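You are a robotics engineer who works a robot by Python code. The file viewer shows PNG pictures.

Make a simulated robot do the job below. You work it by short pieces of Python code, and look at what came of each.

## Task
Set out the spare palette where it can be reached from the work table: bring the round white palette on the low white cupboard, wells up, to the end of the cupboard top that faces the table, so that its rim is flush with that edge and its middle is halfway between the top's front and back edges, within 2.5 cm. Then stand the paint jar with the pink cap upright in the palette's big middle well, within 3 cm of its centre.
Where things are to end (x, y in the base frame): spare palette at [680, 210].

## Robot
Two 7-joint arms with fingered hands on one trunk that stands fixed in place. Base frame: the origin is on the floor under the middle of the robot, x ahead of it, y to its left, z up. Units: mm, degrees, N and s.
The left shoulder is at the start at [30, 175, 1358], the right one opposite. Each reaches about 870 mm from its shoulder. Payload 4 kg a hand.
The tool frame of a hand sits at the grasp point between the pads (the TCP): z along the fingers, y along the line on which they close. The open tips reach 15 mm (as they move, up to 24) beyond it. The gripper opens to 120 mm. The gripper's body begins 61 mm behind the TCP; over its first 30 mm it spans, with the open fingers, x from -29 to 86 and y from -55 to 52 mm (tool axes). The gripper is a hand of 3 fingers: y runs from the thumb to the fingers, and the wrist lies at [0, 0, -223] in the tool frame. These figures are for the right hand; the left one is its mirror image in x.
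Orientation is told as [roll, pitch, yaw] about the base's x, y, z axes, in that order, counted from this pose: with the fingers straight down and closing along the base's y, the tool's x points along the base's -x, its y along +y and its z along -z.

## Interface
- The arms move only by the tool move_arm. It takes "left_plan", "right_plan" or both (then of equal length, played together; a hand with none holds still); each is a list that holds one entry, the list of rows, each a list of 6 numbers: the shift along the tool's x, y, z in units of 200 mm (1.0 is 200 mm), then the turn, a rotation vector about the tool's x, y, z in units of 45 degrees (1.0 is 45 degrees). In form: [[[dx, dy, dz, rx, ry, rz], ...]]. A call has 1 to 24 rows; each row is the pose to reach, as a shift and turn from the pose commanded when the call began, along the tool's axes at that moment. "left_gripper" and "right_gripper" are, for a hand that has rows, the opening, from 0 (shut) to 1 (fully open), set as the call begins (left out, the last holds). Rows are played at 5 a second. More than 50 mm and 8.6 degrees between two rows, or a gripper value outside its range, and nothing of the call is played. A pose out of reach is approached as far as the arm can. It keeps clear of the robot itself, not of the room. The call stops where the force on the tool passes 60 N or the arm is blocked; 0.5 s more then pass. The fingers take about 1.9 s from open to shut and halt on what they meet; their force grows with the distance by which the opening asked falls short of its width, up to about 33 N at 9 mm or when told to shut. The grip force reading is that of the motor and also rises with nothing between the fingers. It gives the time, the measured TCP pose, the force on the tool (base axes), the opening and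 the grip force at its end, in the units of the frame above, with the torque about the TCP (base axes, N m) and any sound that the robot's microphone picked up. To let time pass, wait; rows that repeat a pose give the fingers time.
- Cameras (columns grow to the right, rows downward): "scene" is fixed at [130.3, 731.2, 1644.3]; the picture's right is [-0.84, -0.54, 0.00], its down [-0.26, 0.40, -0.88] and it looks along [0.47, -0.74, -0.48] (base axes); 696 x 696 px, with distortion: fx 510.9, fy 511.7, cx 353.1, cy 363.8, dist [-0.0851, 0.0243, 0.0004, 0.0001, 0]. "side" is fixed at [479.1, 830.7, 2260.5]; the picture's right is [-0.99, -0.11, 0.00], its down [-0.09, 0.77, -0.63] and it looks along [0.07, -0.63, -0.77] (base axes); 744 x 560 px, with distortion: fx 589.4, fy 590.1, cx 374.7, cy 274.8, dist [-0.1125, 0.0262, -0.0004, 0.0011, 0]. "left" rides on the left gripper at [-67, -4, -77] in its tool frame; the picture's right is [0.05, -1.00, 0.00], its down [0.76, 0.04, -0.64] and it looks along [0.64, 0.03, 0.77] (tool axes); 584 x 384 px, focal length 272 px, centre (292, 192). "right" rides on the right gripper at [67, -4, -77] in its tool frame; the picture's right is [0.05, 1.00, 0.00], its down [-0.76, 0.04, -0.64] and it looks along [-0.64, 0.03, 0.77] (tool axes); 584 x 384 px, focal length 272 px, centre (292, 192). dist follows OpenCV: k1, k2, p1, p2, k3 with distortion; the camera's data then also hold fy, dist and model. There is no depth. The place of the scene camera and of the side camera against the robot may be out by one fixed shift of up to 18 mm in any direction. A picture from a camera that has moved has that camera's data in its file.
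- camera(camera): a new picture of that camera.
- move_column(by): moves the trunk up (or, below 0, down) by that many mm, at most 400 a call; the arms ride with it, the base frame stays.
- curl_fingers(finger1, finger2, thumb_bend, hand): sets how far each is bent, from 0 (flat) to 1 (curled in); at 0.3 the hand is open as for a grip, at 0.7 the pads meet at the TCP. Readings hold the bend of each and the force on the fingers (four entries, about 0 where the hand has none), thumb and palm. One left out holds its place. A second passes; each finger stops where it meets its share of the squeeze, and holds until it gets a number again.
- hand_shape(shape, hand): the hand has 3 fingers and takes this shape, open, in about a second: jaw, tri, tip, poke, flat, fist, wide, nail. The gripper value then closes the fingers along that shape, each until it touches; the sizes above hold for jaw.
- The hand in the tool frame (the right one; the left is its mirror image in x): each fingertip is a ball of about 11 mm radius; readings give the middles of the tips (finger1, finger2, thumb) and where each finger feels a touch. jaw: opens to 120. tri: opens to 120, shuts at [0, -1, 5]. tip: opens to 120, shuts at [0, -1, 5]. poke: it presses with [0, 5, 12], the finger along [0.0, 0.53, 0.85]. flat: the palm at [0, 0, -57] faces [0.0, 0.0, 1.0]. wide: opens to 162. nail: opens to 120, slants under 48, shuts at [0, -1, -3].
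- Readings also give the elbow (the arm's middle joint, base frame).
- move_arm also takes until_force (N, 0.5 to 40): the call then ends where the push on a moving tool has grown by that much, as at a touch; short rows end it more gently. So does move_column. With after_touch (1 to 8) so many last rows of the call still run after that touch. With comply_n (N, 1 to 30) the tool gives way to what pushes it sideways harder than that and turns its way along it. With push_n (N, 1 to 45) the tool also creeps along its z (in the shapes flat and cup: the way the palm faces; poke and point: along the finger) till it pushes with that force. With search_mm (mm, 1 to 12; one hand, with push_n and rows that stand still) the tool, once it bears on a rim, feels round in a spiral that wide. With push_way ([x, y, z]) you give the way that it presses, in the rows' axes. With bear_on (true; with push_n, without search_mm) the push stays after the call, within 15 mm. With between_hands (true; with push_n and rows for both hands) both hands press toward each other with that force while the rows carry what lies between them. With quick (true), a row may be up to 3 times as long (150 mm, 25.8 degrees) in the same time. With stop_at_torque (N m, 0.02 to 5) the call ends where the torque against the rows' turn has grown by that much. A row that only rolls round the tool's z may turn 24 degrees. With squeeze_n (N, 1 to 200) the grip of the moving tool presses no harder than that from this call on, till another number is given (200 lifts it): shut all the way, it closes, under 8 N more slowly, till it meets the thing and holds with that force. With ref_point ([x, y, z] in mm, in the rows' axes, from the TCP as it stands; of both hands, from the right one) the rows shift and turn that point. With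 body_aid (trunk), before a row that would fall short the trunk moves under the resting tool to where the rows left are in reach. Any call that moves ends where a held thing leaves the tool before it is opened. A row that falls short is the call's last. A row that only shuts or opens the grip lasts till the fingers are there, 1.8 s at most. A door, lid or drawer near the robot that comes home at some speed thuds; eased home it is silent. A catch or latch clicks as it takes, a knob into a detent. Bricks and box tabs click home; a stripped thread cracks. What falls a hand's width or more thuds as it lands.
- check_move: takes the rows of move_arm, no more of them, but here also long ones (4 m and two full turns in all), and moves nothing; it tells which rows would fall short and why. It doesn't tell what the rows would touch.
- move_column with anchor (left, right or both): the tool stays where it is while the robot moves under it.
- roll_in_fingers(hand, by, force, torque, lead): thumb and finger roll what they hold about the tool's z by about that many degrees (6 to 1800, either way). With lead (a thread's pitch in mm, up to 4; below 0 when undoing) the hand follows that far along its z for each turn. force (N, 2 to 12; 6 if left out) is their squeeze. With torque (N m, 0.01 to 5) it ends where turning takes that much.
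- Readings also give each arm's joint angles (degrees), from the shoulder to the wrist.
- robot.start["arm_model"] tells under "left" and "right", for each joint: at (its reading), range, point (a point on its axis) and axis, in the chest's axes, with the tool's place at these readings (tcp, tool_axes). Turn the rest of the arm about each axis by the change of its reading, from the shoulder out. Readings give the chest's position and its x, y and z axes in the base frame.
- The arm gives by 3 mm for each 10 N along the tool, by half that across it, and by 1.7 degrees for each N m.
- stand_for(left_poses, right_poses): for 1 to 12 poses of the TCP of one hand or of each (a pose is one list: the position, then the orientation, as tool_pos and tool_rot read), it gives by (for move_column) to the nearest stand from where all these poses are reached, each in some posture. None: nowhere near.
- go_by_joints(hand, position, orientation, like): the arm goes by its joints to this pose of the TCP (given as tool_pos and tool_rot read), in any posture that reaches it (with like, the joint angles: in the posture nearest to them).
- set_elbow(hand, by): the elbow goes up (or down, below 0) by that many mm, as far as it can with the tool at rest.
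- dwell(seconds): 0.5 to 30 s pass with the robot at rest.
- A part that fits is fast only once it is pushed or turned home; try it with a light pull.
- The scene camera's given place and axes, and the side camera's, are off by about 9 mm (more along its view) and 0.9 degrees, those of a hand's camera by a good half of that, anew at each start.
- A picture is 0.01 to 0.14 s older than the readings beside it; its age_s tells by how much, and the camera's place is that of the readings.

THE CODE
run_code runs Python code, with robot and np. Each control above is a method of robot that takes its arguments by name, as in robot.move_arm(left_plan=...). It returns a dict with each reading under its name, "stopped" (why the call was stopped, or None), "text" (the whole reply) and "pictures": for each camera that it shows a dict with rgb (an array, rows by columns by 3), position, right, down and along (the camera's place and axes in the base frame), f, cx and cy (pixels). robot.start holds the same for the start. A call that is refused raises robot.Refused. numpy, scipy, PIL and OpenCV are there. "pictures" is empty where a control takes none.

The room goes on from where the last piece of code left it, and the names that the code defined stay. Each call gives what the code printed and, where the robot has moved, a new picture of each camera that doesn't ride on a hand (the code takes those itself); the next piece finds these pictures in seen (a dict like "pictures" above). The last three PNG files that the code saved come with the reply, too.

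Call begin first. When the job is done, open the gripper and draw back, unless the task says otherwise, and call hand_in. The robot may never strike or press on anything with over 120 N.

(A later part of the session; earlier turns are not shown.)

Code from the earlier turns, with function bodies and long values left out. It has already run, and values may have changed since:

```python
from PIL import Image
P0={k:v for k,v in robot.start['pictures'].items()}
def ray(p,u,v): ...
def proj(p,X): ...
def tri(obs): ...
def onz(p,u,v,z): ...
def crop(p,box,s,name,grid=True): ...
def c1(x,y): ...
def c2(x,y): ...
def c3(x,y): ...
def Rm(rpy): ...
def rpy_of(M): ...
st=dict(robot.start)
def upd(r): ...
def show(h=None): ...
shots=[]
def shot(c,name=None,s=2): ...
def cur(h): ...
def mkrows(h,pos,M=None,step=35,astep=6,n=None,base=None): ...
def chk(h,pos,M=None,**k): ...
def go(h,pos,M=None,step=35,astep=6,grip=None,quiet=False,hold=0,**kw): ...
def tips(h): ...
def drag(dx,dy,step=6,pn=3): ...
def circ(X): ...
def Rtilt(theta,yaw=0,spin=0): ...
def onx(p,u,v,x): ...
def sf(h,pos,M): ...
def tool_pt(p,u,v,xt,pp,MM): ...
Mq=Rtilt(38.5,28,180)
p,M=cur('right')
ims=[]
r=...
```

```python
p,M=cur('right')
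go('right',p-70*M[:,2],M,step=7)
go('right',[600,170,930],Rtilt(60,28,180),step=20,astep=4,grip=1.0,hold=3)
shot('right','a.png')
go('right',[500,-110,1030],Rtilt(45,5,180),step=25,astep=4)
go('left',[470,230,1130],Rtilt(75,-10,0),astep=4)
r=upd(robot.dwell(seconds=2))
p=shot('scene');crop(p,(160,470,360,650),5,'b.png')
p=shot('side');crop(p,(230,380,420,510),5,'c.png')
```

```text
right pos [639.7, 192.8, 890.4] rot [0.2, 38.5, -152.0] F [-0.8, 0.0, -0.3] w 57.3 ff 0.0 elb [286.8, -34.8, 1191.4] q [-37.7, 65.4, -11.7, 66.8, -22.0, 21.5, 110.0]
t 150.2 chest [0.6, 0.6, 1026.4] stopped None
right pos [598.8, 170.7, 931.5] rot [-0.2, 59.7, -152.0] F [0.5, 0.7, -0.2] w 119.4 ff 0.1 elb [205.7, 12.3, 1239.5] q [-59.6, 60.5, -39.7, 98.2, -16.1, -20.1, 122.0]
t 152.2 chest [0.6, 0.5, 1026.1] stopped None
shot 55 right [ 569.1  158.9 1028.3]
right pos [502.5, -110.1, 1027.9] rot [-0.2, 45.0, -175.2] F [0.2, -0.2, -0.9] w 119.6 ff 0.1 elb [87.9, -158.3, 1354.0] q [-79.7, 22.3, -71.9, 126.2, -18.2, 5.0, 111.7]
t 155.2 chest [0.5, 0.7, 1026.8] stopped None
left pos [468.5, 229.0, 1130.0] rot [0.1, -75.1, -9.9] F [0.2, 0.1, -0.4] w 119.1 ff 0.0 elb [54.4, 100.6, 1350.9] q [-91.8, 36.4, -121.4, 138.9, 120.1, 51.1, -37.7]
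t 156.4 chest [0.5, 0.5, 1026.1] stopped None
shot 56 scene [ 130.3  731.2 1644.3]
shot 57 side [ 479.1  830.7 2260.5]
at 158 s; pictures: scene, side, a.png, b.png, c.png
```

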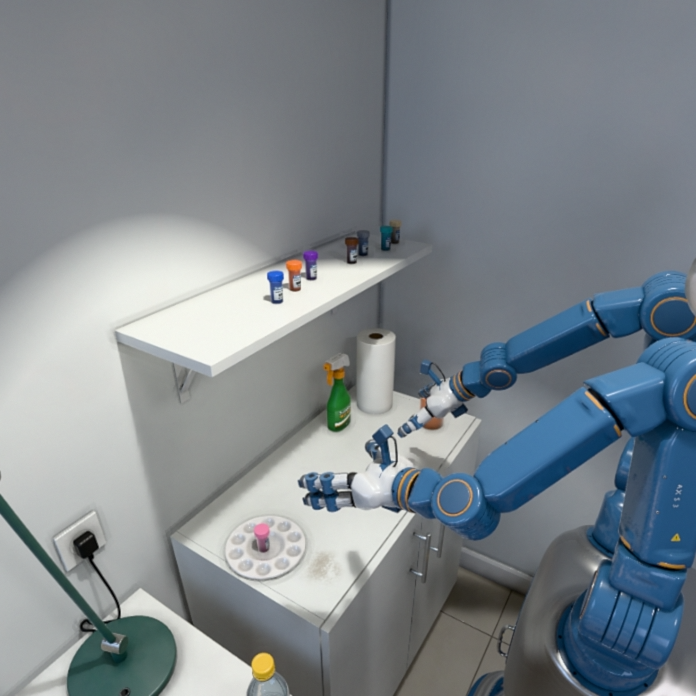

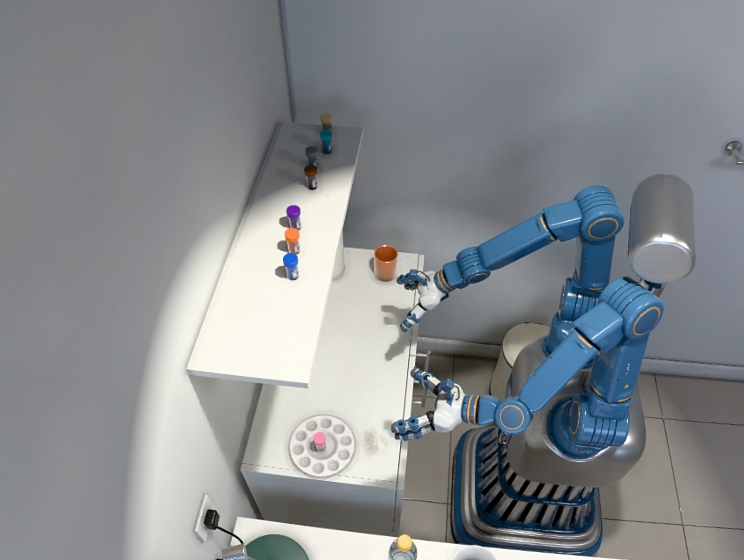

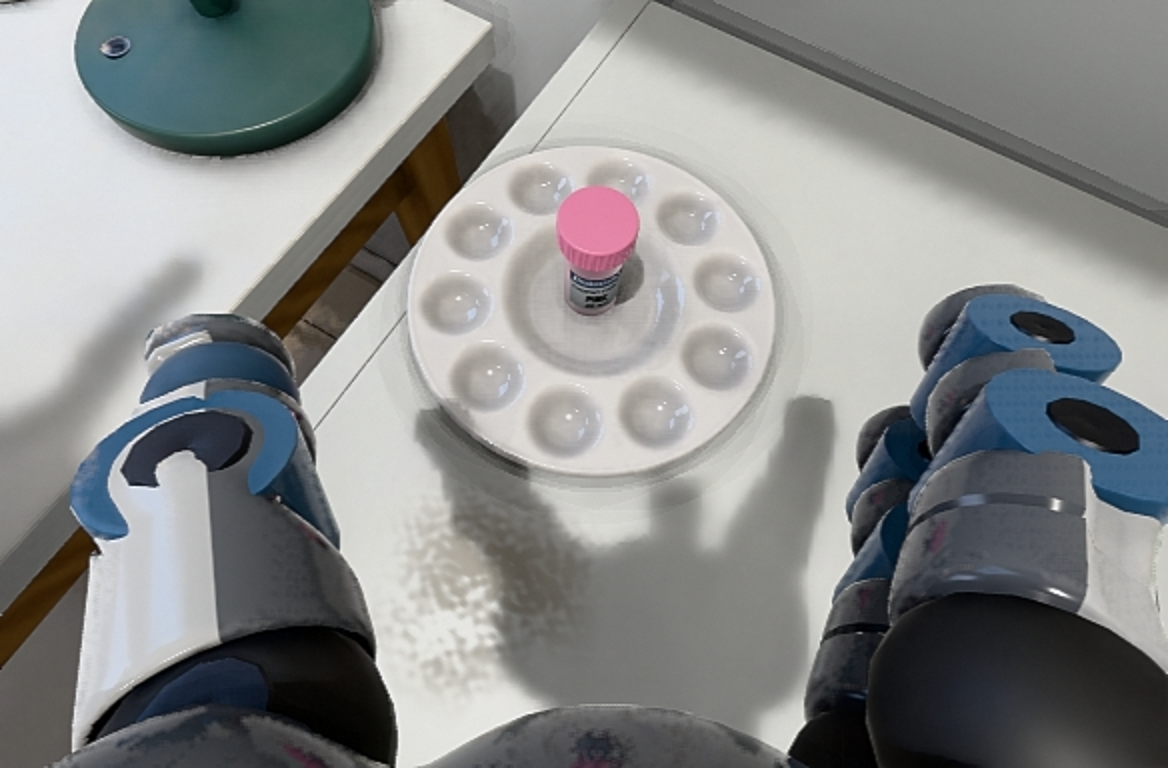

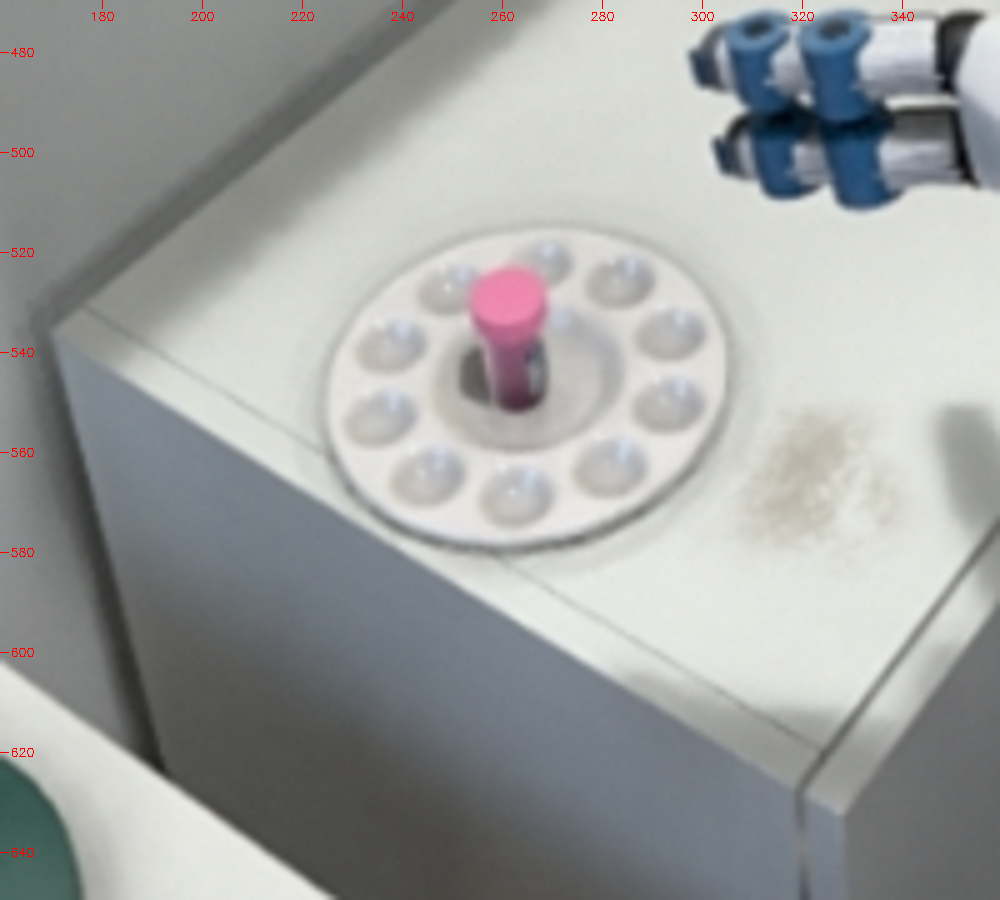

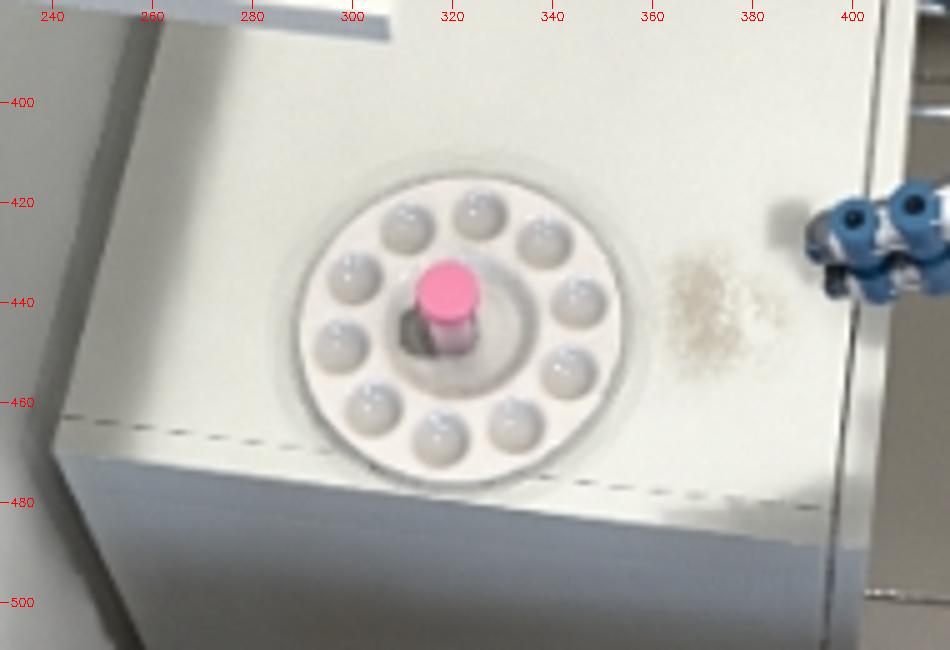

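```python
s=shots[55]
wl=[(540,189),(688,218),(727,282),(717,357),(655,412),(565,420),(488,376),(456,302),(479,230)]
c,rr=circ(np.array([onz(s,a/2,b/2,808) for a,b in wl]));j=onz(s,598/2,217/2,858)
print('palette',c,rr,'jar',j,'off',np.linalg.norm(j[:2]-c).round(1))
print('edge',[onz(s,a/2,b/2,798) for a,b in [(305,383),(600,25)]],'back',onz(s,650/2,2/2,798))
Image.fromarray(np.hstack([P0['scene']['rgb'],shots[56]['rgb']])).save('a.png')
Image.fromarray(np.vstack([P0['side']['rgb'][440:,200:640],shots[57]['rgb'][440:,200:640]])).resize((1320,720),Image.BICUBIC).save('b.png')
```

```text
palette [683.8 207.3] 62.5 jar [686.1 210.6 858. ] off 4.0
edge [array([583.7, 296.3, 798. ]), array([845.7, 293.5, 798. ])] back [879.2 277.5 798. ]
at 158 s; pictures: a.png, b.png
```

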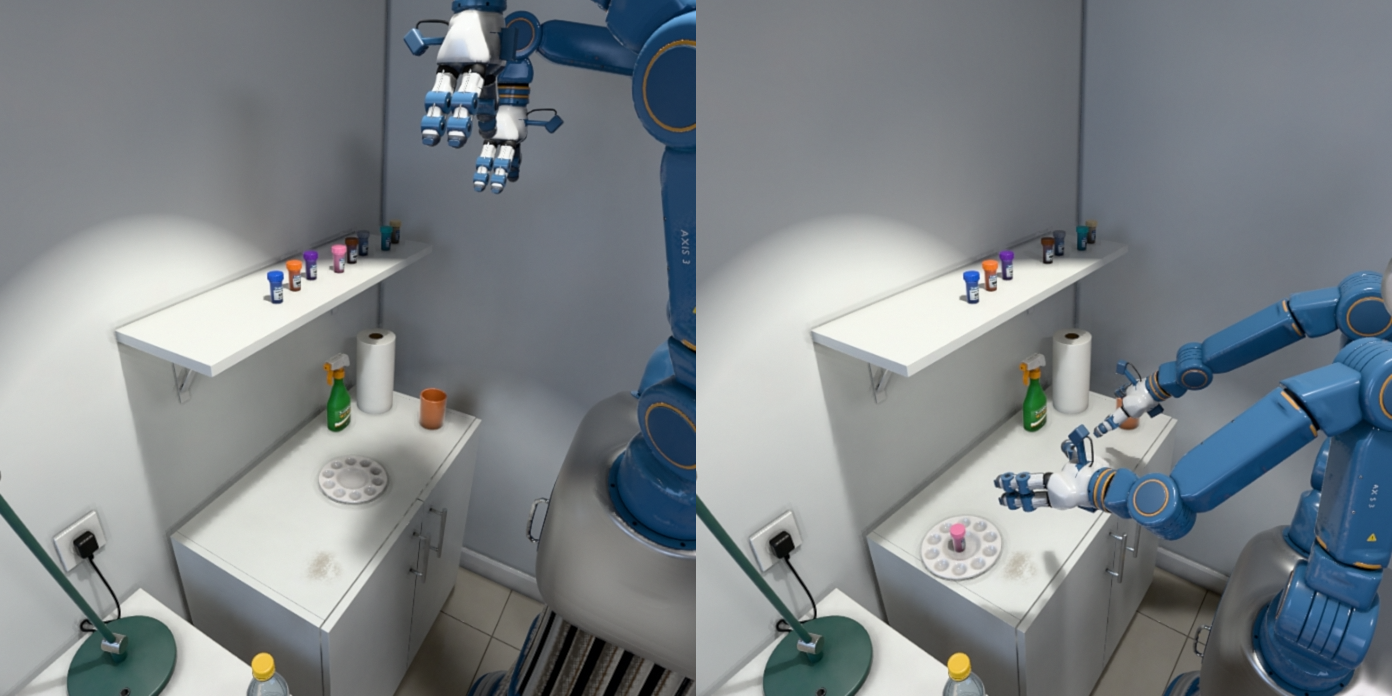

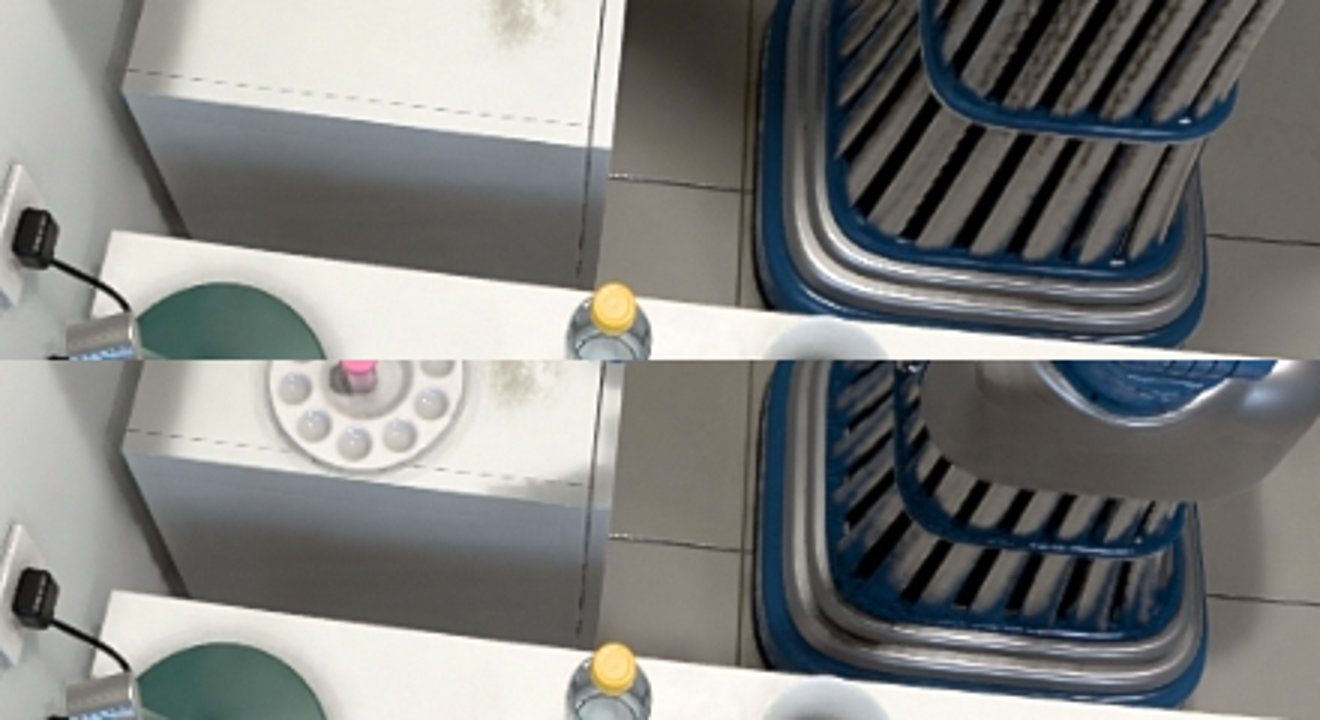

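```python
r=upd(robot.move_column(by=300))
r=chk('left',[390,200,1400],Rtilt(5,0,0))
if 'every row' in r['text']:
    go('left',[390,200,1400],Rtilt(5,0,0),astep=5)
shot('left','a.png')
p=shot('side')
Image.fromarray(np.vstack([P0['side']['rgb'][520:,430:530],p['rgb'][520:,430:530]])).resize((1000,800),Image.BICUBIC).save('b.png')
```

```text
every row is in reach
left fingertips at the last pose, as now bent (base frame): [[405.0, 271.0, 1396.0], [374.0, 271.0, 1395.0], [390.0, 128.0, 1397.0]]
left pos [388.6, 200.1, 1399.9] rot [0.0, -4.9, 0.2] F [0.2, 0.5, 0.1] w 119.1 ff 0.1 elb [129.1, 10.5, 1598.6] q [-75.6, 55.9, -115.5, 104.2, 38.1, 84.9, 47.6]
t 166.0 chest [0.7, -0.2, 1327.6] stopped None
shot 58 left [ 449.4  195.6 1482.3]
shot 59 side [ 479.1  830.7 2260.5]
at 166 s; pictures: scene, side, a.png, b.png
```

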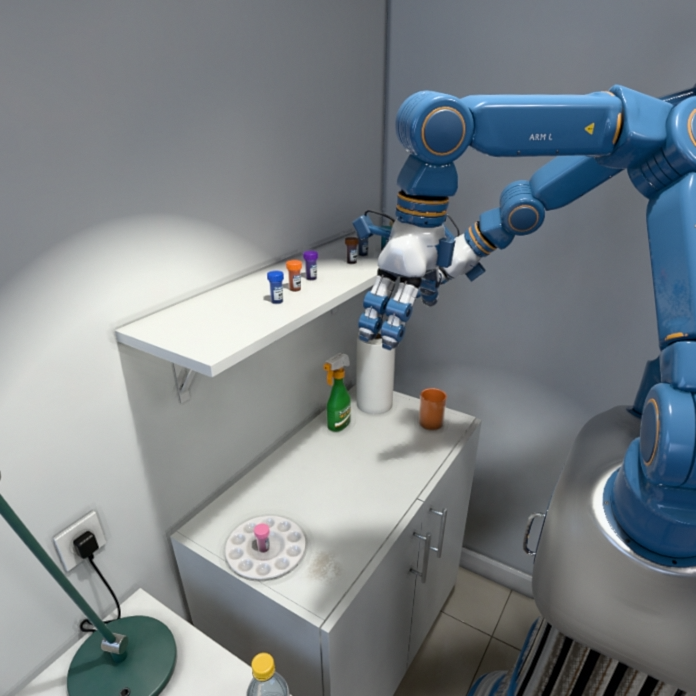

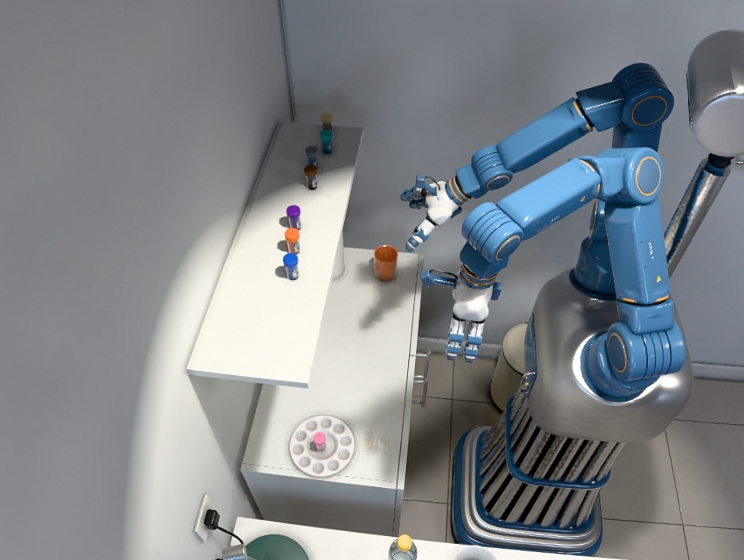

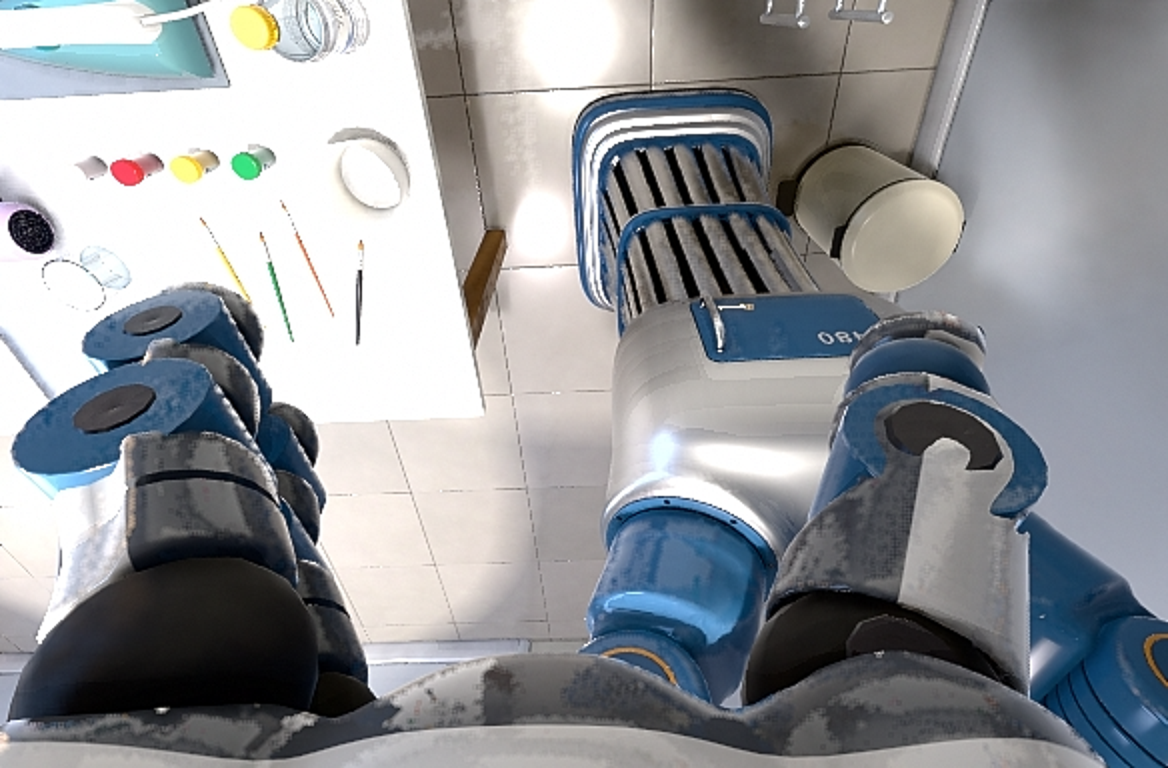

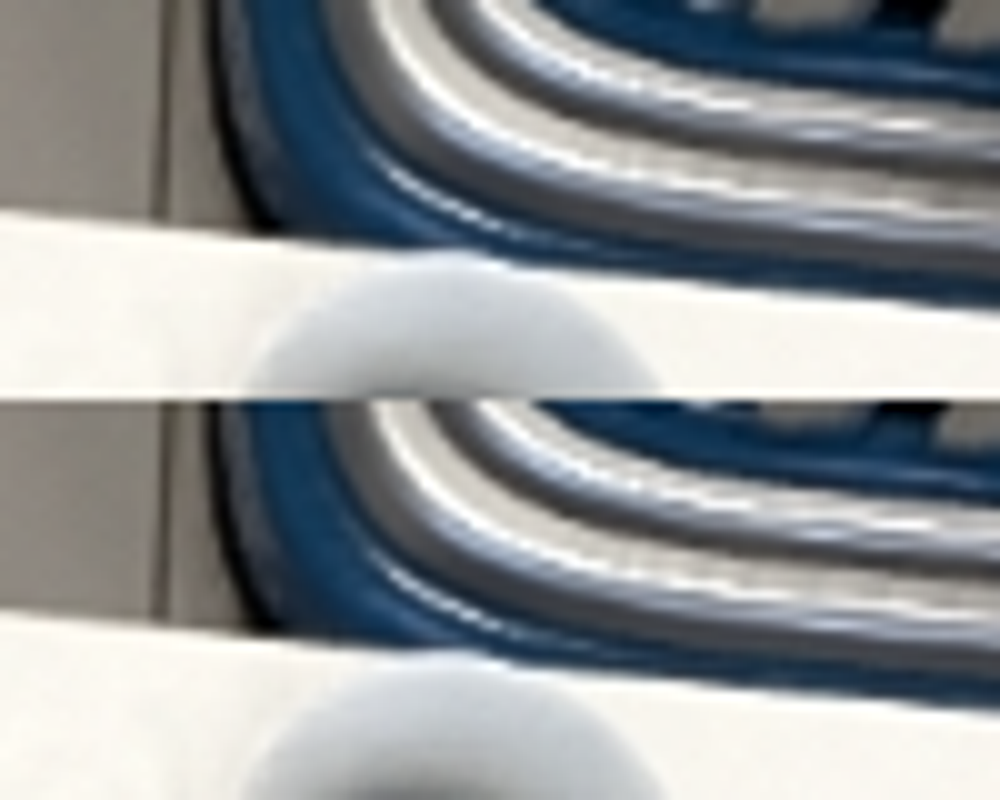

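Request:
hand_in()

```text
Handed in.
```

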